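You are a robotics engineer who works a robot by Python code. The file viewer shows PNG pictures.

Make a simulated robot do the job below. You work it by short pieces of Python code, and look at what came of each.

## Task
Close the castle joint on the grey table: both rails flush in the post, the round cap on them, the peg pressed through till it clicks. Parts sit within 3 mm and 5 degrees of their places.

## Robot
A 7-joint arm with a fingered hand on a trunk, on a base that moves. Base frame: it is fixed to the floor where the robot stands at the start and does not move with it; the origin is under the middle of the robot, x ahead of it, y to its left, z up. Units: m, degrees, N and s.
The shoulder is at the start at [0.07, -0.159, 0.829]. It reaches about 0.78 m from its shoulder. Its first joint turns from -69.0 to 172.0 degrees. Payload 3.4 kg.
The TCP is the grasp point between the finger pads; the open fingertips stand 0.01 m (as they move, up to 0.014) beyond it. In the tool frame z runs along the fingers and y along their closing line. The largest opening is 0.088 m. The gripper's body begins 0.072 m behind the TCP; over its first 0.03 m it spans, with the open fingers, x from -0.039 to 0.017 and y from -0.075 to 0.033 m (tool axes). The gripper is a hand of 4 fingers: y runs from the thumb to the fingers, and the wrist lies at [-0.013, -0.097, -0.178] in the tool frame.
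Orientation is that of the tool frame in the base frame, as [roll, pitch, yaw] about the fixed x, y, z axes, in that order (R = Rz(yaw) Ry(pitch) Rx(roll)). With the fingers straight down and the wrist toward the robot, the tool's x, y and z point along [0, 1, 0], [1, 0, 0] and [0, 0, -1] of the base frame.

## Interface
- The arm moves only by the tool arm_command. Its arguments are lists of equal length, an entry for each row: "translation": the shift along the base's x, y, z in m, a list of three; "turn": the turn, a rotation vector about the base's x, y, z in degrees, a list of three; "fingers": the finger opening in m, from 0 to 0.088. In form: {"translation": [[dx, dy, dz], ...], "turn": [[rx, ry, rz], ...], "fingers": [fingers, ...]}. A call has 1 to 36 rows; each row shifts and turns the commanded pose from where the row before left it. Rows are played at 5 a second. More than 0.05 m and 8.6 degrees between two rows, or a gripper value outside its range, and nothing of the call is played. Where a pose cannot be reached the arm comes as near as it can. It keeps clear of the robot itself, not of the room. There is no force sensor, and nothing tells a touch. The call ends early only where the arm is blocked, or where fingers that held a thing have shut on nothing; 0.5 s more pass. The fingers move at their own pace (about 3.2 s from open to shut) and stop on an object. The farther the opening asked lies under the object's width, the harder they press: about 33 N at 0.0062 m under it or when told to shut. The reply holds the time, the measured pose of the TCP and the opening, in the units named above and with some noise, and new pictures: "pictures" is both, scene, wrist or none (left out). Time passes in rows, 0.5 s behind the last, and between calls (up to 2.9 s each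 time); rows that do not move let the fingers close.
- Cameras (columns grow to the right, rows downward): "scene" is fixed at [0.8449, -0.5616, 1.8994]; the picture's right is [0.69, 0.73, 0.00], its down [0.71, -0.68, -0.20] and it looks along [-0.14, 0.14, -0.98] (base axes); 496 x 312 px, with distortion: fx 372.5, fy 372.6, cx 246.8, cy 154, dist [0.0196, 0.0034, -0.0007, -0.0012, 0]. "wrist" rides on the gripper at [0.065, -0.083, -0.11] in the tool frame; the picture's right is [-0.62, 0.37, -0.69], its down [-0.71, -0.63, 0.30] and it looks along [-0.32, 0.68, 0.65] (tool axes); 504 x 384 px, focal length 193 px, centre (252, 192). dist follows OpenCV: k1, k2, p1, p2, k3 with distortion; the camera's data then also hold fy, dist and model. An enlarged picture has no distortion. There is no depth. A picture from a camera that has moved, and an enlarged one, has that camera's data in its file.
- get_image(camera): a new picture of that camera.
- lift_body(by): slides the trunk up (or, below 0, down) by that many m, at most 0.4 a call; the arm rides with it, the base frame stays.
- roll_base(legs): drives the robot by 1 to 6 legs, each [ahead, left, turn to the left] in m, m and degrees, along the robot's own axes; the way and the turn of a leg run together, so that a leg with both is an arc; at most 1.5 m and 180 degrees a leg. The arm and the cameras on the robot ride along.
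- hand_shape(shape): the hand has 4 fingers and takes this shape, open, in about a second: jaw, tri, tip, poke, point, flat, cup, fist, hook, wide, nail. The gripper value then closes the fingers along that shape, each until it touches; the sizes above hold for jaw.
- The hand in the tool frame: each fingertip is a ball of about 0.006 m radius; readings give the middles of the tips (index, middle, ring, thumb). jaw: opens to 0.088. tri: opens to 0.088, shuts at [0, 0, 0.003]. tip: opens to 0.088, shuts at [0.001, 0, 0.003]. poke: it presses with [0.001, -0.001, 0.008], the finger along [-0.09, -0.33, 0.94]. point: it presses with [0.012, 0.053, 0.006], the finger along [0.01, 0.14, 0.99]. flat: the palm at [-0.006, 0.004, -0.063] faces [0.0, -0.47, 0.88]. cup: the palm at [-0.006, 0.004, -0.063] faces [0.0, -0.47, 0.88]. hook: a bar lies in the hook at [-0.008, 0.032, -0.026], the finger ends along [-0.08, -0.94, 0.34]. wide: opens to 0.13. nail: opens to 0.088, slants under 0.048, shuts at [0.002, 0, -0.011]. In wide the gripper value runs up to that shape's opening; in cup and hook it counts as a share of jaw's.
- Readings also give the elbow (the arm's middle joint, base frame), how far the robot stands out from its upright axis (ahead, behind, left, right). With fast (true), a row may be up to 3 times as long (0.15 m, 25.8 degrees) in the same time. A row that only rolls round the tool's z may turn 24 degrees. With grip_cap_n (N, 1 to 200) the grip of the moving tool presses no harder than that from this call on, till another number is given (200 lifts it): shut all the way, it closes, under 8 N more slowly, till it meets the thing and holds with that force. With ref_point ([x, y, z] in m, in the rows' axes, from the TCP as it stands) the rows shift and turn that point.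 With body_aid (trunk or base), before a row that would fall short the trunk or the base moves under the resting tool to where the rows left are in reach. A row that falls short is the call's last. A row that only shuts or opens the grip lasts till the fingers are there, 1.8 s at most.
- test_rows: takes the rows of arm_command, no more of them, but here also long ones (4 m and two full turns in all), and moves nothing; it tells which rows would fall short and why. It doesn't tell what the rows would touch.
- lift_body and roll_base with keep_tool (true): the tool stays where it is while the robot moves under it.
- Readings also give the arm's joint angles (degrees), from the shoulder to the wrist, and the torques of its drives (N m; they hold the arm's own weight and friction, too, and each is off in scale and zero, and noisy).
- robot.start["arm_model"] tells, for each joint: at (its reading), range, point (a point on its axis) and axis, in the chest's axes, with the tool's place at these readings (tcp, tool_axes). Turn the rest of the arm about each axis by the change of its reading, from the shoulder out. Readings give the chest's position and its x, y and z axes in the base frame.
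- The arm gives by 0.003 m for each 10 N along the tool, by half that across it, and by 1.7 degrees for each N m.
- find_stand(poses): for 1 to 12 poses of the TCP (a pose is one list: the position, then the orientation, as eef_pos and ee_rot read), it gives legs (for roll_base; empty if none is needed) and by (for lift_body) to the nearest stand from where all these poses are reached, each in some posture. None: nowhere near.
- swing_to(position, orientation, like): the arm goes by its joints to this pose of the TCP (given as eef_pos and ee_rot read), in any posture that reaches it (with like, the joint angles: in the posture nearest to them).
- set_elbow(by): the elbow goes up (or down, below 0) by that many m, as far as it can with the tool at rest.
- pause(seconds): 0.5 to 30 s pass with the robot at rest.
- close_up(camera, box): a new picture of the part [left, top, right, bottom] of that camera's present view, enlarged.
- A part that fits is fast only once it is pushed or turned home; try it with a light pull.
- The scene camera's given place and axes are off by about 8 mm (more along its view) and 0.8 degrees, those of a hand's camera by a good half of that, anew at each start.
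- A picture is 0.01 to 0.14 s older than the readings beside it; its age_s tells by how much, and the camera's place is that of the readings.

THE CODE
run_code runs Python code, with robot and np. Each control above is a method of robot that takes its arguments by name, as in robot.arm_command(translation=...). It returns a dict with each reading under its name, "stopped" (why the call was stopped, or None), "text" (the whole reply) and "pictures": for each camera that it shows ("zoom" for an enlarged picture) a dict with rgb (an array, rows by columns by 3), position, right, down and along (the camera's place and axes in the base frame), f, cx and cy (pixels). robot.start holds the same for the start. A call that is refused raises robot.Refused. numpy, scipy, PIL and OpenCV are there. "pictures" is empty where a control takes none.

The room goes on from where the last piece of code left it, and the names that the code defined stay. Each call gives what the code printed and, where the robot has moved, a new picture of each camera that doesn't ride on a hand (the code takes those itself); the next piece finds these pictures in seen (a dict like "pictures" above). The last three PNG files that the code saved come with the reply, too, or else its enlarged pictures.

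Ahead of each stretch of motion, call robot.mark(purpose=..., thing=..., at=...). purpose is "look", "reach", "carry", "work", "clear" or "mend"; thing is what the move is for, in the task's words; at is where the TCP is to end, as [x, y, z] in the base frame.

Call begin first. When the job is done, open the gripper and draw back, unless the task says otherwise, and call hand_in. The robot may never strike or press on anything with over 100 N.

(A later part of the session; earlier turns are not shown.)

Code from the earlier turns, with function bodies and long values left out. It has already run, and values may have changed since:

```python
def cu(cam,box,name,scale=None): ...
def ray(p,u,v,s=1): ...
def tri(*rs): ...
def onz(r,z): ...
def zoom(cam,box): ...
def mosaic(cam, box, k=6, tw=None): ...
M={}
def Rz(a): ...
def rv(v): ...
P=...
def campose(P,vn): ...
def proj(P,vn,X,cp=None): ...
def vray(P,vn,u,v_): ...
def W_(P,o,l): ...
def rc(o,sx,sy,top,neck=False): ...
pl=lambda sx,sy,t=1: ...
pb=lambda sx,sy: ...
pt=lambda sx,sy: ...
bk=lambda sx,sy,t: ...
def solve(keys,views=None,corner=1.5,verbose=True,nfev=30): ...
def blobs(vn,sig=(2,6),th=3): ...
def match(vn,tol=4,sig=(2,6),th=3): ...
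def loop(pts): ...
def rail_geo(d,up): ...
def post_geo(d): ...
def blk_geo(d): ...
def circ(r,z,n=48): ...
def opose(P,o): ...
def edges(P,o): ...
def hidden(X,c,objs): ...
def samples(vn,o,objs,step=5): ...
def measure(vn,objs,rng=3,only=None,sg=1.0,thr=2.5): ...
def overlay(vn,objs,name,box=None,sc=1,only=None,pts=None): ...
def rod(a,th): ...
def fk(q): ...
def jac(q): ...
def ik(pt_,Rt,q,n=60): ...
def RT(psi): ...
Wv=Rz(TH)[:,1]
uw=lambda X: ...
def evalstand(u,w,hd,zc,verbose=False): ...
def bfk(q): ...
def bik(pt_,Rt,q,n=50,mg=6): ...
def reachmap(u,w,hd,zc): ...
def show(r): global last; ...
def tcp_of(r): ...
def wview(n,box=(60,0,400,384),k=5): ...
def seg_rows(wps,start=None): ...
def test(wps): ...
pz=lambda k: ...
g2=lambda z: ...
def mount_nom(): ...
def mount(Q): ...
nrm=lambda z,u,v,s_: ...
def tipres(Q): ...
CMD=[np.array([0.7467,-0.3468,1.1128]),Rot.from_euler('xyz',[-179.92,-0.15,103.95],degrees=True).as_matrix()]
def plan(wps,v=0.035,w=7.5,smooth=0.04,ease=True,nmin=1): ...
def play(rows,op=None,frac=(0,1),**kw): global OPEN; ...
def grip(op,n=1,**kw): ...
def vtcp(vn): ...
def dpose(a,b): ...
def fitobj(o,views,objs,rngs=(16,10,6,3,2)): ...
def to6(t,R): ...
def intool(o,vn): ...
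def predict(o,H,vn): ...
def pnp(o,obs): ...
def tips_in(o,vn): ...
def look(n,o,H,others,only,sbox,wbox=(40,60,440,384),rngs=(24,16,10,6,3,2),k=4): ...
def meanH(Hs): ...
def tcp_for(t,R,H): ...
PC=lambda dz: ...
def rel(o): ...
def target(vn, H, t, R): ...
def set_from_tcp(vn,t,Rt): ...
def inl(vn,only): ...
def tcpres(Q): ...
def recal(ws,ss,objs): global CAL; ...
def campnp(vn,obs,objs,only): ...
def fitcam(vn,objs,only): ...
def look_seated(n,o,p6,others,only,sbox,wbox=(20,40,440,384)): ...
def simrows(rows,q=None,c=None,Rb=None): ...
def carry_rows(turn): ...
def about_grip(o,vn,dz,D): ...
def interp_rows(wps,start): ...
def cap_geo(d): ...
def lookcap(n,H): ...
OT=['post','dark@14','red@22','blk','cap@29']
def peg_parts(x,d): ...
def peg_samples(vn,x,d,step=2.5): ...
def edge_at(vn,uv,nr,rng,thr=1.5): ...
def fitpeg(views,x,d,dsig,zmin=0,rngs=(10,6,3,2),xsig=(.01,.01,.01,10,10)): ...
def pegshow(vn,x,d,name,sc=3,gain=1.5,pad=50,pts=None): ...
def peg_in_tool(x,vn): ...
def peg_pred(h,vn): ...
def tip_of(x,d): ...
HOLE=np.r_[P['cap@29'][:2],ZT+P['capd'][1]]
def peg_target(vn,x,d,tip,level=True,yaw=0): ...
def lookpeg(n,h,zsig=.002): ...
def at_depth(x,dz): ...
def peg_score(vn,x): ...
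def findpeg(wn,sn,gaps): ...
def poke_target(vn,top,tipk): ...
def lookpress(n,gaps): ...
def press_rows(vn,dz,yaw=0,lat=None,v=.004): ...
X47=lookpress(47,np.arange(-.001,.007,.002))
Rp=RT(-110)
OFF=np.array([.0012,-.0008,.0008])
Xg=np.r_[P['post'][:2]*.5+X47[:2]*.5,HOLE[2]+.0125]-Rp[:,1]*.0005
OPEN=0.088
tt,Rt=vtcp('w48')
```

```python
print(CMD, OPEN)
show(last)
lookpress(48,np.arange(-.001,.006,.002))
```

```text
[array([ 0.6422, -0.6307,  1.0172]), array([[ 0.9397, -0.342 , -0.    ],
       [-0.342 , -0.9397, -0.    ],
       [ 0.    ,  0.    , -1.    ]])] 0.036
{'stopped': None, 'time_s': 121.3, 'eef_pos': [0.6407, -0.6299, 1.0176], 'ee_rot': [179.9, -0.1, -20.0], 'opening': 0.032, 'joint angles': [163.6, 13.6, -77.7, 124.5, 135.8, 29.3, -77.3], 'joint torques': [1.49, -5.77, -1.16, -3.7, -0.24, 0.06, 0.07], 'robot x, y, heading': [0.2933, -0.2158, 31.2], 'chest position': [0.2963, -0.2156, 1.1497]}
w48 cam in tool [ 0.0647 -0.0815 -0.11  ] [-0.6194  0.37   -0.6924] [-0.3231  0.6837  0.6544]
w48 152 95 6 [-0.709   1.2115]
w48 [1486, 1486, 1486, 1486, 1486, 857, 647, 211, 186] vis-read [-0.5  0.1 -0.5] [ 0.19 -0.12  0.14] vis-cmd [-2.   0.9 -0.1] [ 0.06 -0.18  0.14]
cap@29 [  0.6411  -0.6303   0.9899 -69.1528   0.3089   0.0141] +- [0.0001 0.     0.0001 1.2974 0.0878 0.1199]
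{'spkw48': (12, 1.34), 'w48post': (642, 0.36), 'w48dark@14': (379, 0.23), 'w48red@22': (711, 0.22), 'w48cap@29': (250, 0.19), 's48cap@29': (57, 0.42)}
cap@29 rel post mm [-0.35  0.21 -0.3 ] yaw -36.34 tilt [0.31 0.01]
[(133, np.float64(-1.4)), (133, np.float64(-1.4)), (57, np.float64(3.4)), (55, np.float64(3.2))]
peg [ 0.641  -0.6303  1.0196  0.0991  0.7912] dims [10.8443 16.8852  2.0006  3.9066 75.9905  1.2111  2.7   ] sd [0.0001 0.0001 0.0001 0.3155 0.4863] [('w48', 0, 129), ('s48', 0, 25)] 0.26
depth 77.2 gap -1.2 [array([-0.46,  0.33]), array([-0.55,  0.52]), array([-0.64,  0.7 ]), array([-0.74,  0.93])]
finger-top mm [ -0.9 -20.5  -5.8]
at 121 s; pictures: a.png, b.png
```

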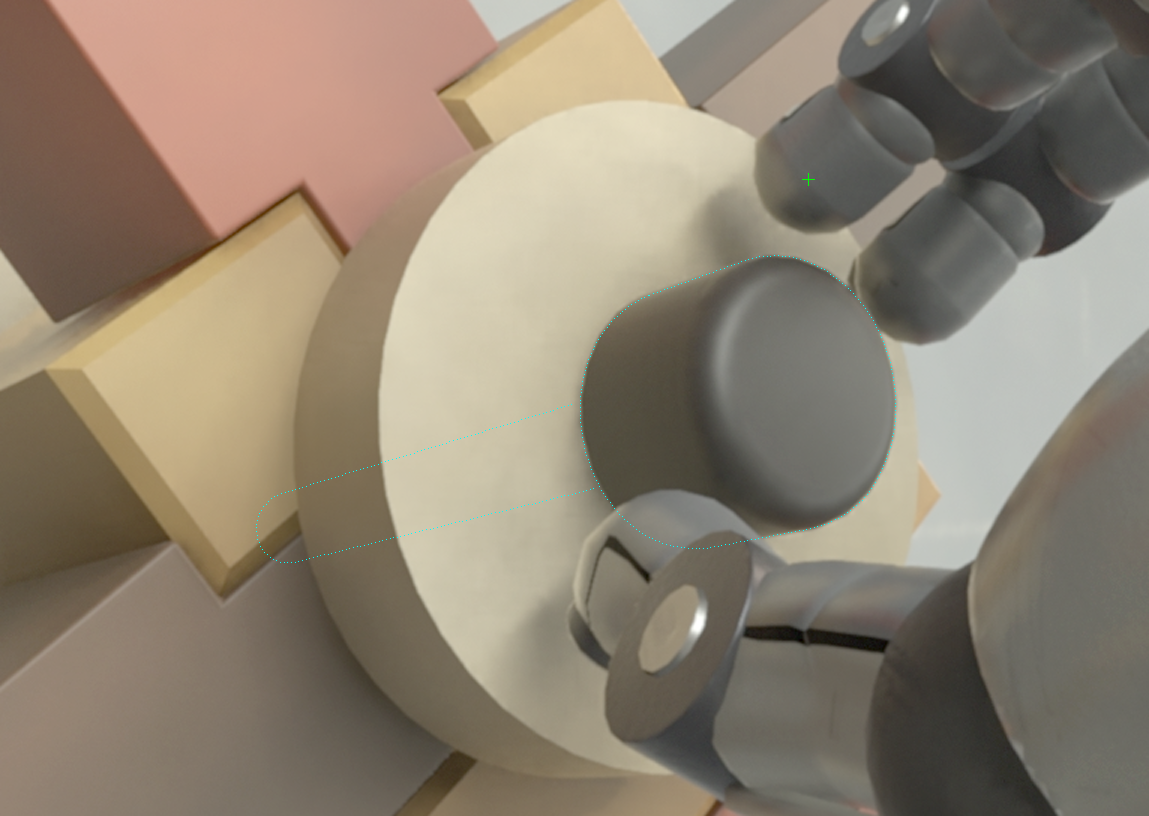

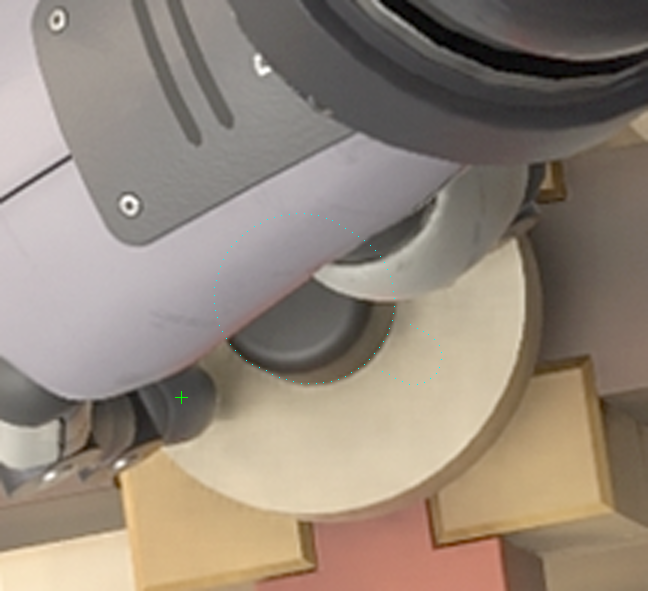

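```python
robot.mark(purpose='work',thing='peg',at=list(map(float,CMD[0]+[0,0,.003])))
r=grip(0.008,grip_cap_n=8)
t0=np.array(r['joint torques'])
r=play(plan([(CMD[0]+[0,0,.003],CMD[1])],v=.0015))
print(np.array(r['joint torques'])-t0, r['fingertips'])
lookpress(49,np.arange(-.001,.006,.002))
```

```text
{'stopped': None, 'time_s': 122.7, 'eef_pos': [0.641, -0.6296, 1.0172], 'ee_rot': [179.9, -0.1, -20.0], 'opening': 0.0177, 'joint angles': [163.5, 13.6, -77.7, 124.6, 135.8, 29.2, -77.2], 'joint torques': [1.7, -6.69, -1.55, -3.92, -0.35, 0.15, 0.11], 'robot x, y, heading': [0.2934, -0.2158, 31.2], 'chest position': [0.2965, -0.2155, 1.1497]}
1 rows; err mm [-1.2  1.1  0. ] deg [-0.13 -0.06 -0.  ]
[[0.0059, 0.014, 0.0035], [-0.0076, 0.0145, 0.003], [-0.0212, -0.0054, -0.052], [-0.0003, -0.0138, 0.0017]]
{'stopped': None, 'time_s': 123.9, 'eef_pos': [0.6422, -0.6312, 1.0195], 'ee_rot': [180.0, -0.1, -20.0], 'opening': 0.0172, 'joint angles': [163.9, 13.5, -77.8, 124.4, 135.8, 29.7, -77.5], 'joint torques': [2.09, -8.28, -1.86, -5.36, -0.45, 0.22, 0.13], 'robot x, y, heading': [0.2933, -0.2158, 31.2], 'chest position': [0.2967, -0.2157, 1.1497]}
4 rows; err mm [-0.  -0.5 -0.7] deg [-0.03 -0.09 -0.  ]
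[ 0.39 -1.59 -0.31 -1.44 -0.1   0.07  0.02] [[0.0059, 0.014, 0.0035], [-0.0069, 0.0132, 0.003], [-0.0214, -0.004, -0.0552], [-0.0003, -0.0138, 0.0017]]
w49 cam in tool [ 0.0632 -0.0825 -0.1089] [-0.6183  0.3712 -0.6929] [-0.3232  0.6835  0.6545]
w49 152 94 6 [-0.6288  1.2085]
w49 [1509, 1509, 1509, 1266, 1083, 757, 622, 464, 143] vis-read [-1.2  1.  -1. ] [ 0.13 -0.07  0.16] vis-cmd [-1.2  0.5 -1.7] [ 0.1  -0.16  0.16]
cap@29 [  0.6411  -0.6303   0.9898 -69.1457   0.3232  -0.0263] +- [0.0001 0.     0.0001 1.3143 0.0962 0.1232]
{'spkw49': (12, 1.55), 'w49post': (642, 0.35), 'w49dark@14': (380, 0.24), 'w49red@22': (731, 0.23), 'w49cap@29': (249, 0.2), 's49cap@29': (63, 0.45)}
cap@29 rel post mm [-0.38  0.21 -0.34] yaw -36.33 tilt [ 0.32 -0.03]
[(75, np.float64(-1.8)), (69, np.float64(-2.1)), (41, np.float64(2.3)), (40, np.float64(3.5))]
peg [ 0.6409 -0.6311  1.019  -0.0952 -0.0374] dims [10.8443 16.8852  2.0006  3.9066 75.9905  1.2111  2.7   ] sd [0.0002 0.0001 0.0003 0.4821 0.557 ] [('w49', 0, 75), ('s49', 0, 18)] 0.25
depth 77.8 gap -1.8 [array([-1.24, -0.06]), array([-1.25, -0.08]), array([-1.27, -0.1 ]), array([-1.29, -0.13])]
finger-top mm [  0.9 -14.2  -4. ]
at 124 s; pictures: scene, a.png, b.png
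```

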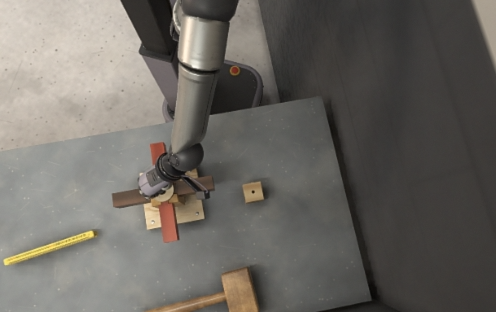

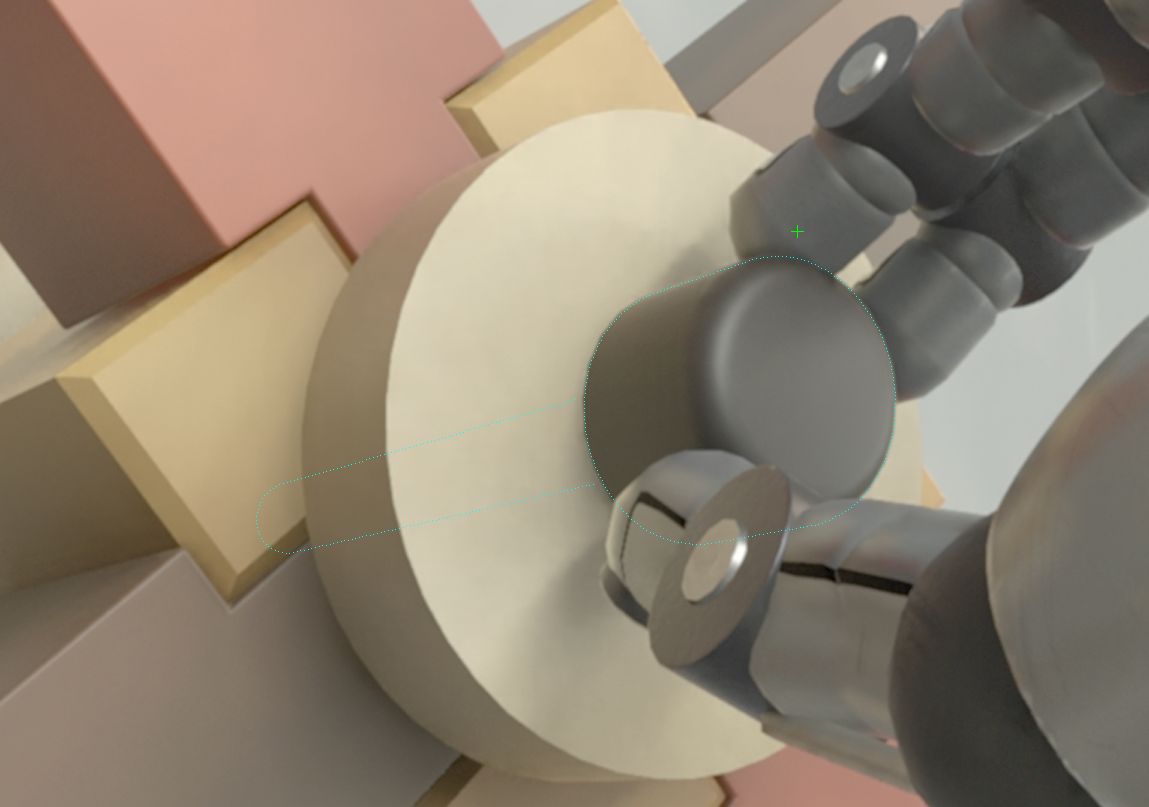

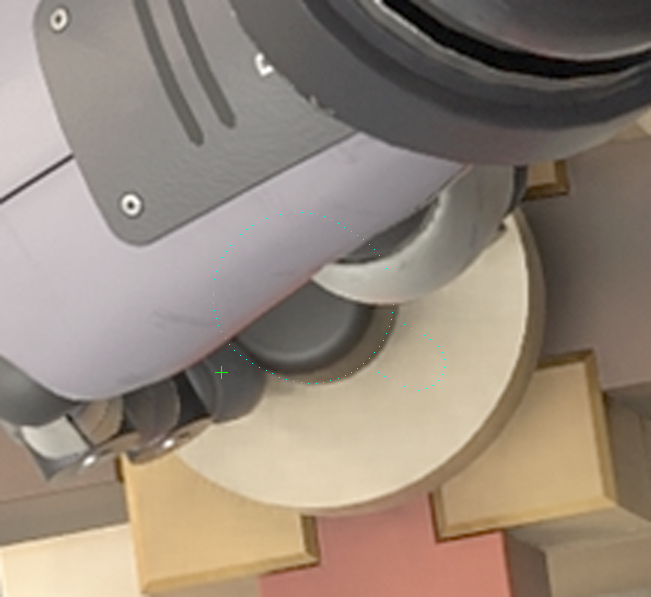

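```python
p0=CMD[0].copy()
wps=[(p0+[0,0,.05],CMD[1]),(np.array([0.75,-0.50,1.11]),CMD[1])]
print(test(wps))
```

```text
every row is in reach
fingertips at the last pose, as now bent (base frame): [[0.751, -0.515, 1.108], [0.738, -0.51, 1.108], [0.73, -0.489, 1.166], [0.754, -0.487, 1.109]]
None
at 124 s; pictures: scene
```

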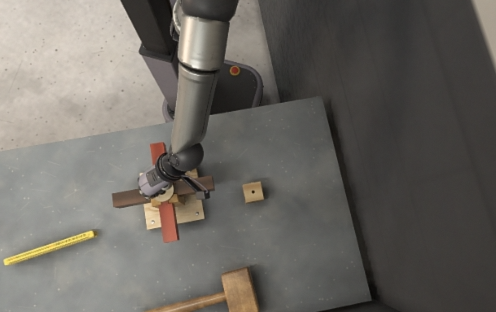

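```python
robot.mark(purpose='clear',thing='peg',at=[0.75,-0.50,1.11])
grip(0.038)
r=play(plan(wps,v=.025,smooth=.025),op=0.07,frac=(0,.7))
M['s50']=mosaic('scene',[105,132,220,250])
overlay('s50',OT,'a',sc=1.5)
z=robot.close_up(camera='scene',box=[100,135,280,250])
from PIL import Image
Image.fromarray(z['pictures']['zoom']['rgb']).save('b.png')
```

```text
{'stopped': None, 'time_s': 125.2, 'eef_pos': [0.6416, -0.6308, 1.0199], 'ee_rot': [179.9, -0.1, -20.0], 'opening': 0.037, 'joint angles': [164.1, 13.4, -77.8, 124.3, 135.8, 29.9, -77.7], 'joint torques': [1.22, -5.82, -1.01, -3.62, -0.23, 0.06, 0.09], 'robot x, y, heading': [0.2933, -0.2159, 31.2], 'chest position': [0.2963, -0.2157, 1.1497]}
1 rows; err mm [-0.6 -0.1 -0.3] deg [-0.13 -0.06 -0.  ]
[[0.0071, 0.0241, 0.0031], [-0.0074, 0.0237, 0.0033], [-0.0213, -0.0063, -0.0476], [-0.0001, -0.0253, 0.0023]]
{'stopped': None, 'time_s': 128.0, 'eef_pos': [0.7495, -0.5003, 1.1105], 'ee_rot': [179.9, -0.1, -20.0], 'opening': 0.0687, 'joint angles': [160.1, -2.5, -55.7, 110.7, 157.5, 59.9, -80.9], 'joint torques': [5.36, -3.22, -1.51, -4.16, -0.39, 0.01, 0.01], 'robot x, y, heading': [0.2933, -0.2159, 31.2], 'chest position': [0.2964, -0.2153, 1.1497]}
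11 rows; err mm [-0.5 -0.3  0.5] deg [-0.13 -0.06 -0.  ]
at 128 s; pictures: scene, a.png, b.png
```

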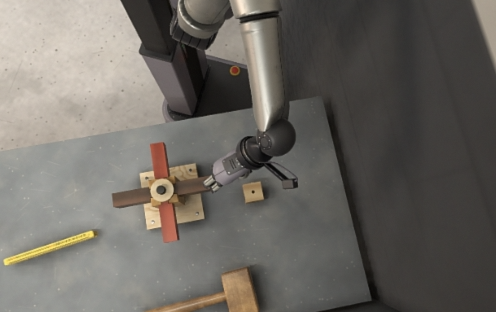

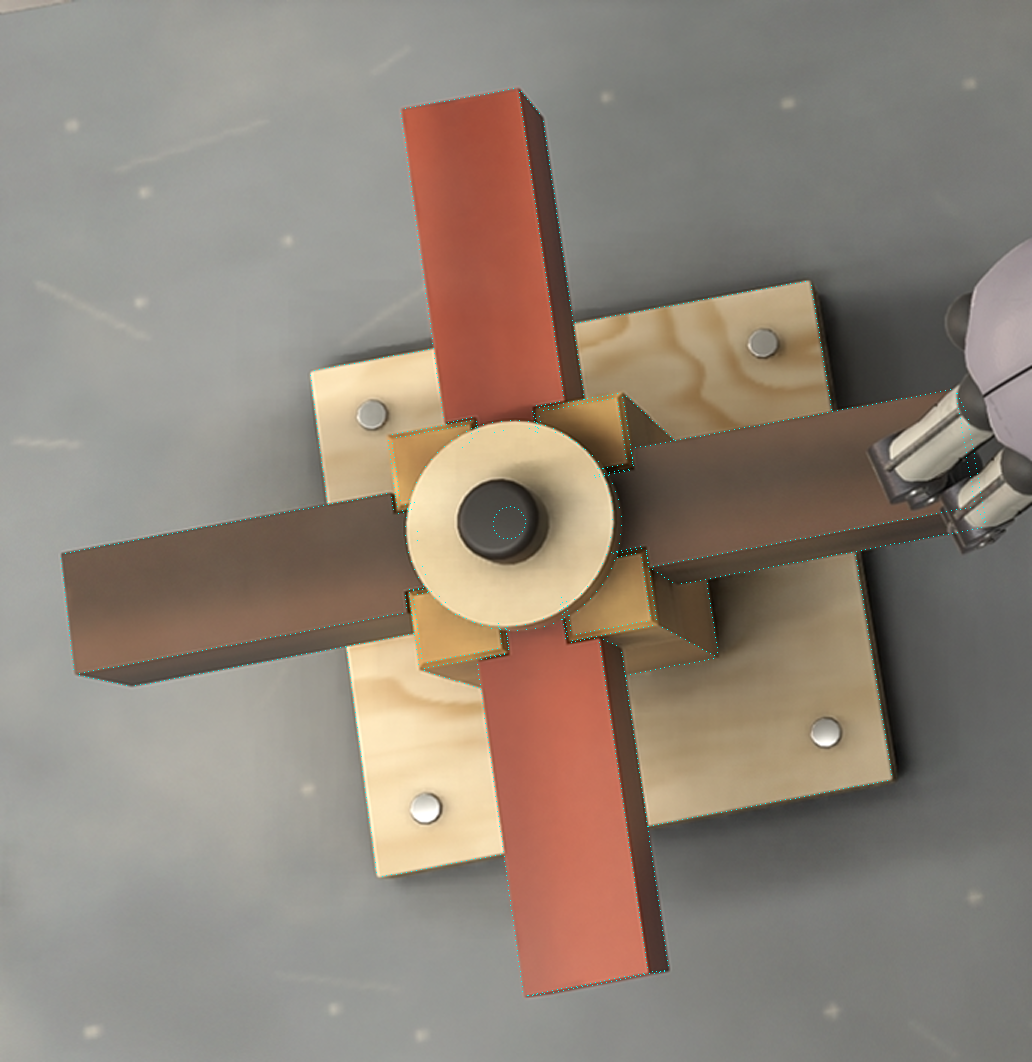

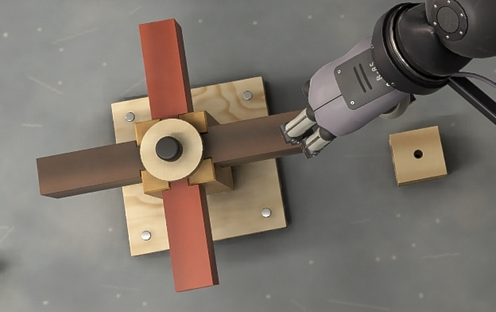

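```python
w=robot.get_image(camera='wrist')['pictures']['wrist']
d=np.array([0.641,-0.630,1.0])-np.array(w['position'])
u=w['cx']+w['f']*d@np.array(w['right'])/(d@np.array(w['along']));v=w['cy']+w['f']*d@np.array(w['down'])/(d@np.array(w['along']))
print(u,v)
Image.fromarray(w['rgb']).save('a.png')
u=int(np.clip(u,42,462));v=int(np.clip(v,32,352))
z=robot.close_up(camera='wrist',box=[u-42,v-32,u+42,v+32])
Image.fromarray(z['pictures']['zoom']['rgb']).resize((1008,768),Image.LANCZOS).save('b.png')
Image.fromarray(np.hstack([robot.start['pictures']['scene']['rgb'],robot.get_image(camera='scene')['pictures']['scene']['rgb']])).save('c.png')
```

```text
259.42384199114554 192.6592463462468
at 128 s; pictures: a.png, b.png, c.png
```

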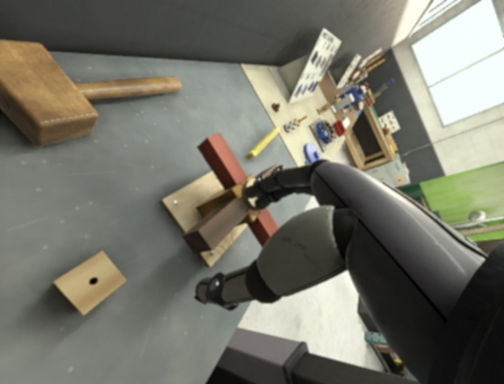

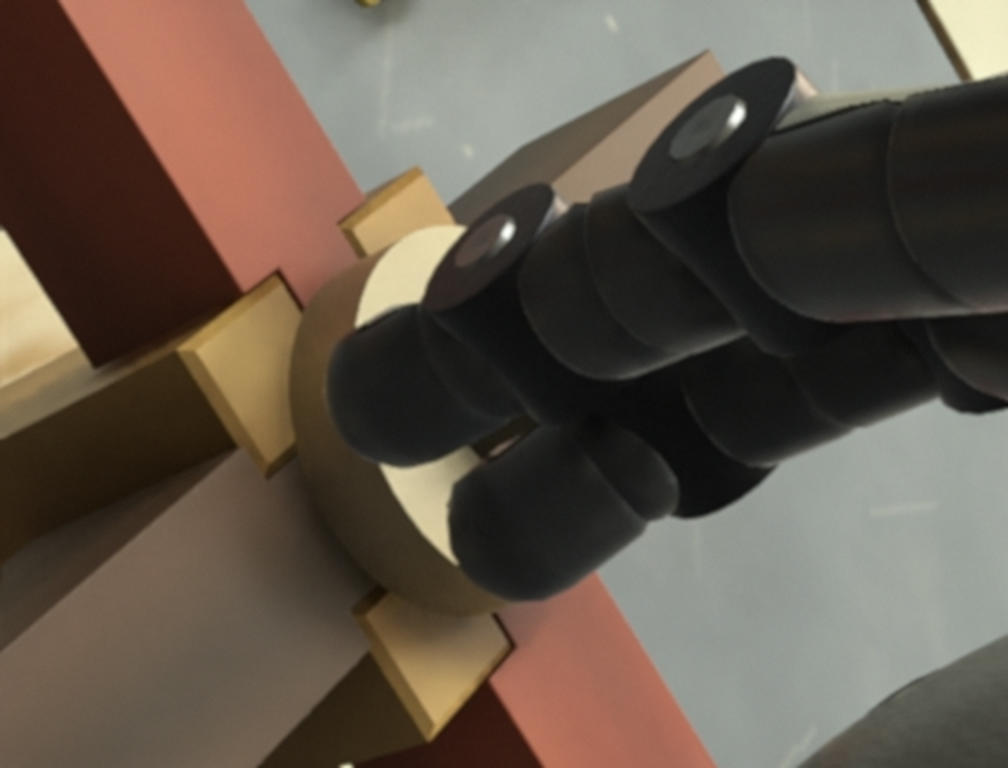

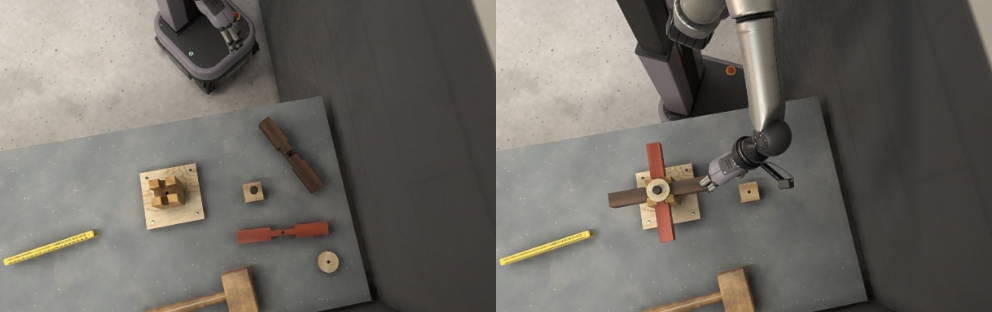

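Request:
hand_in()

```text
Handed in.
```

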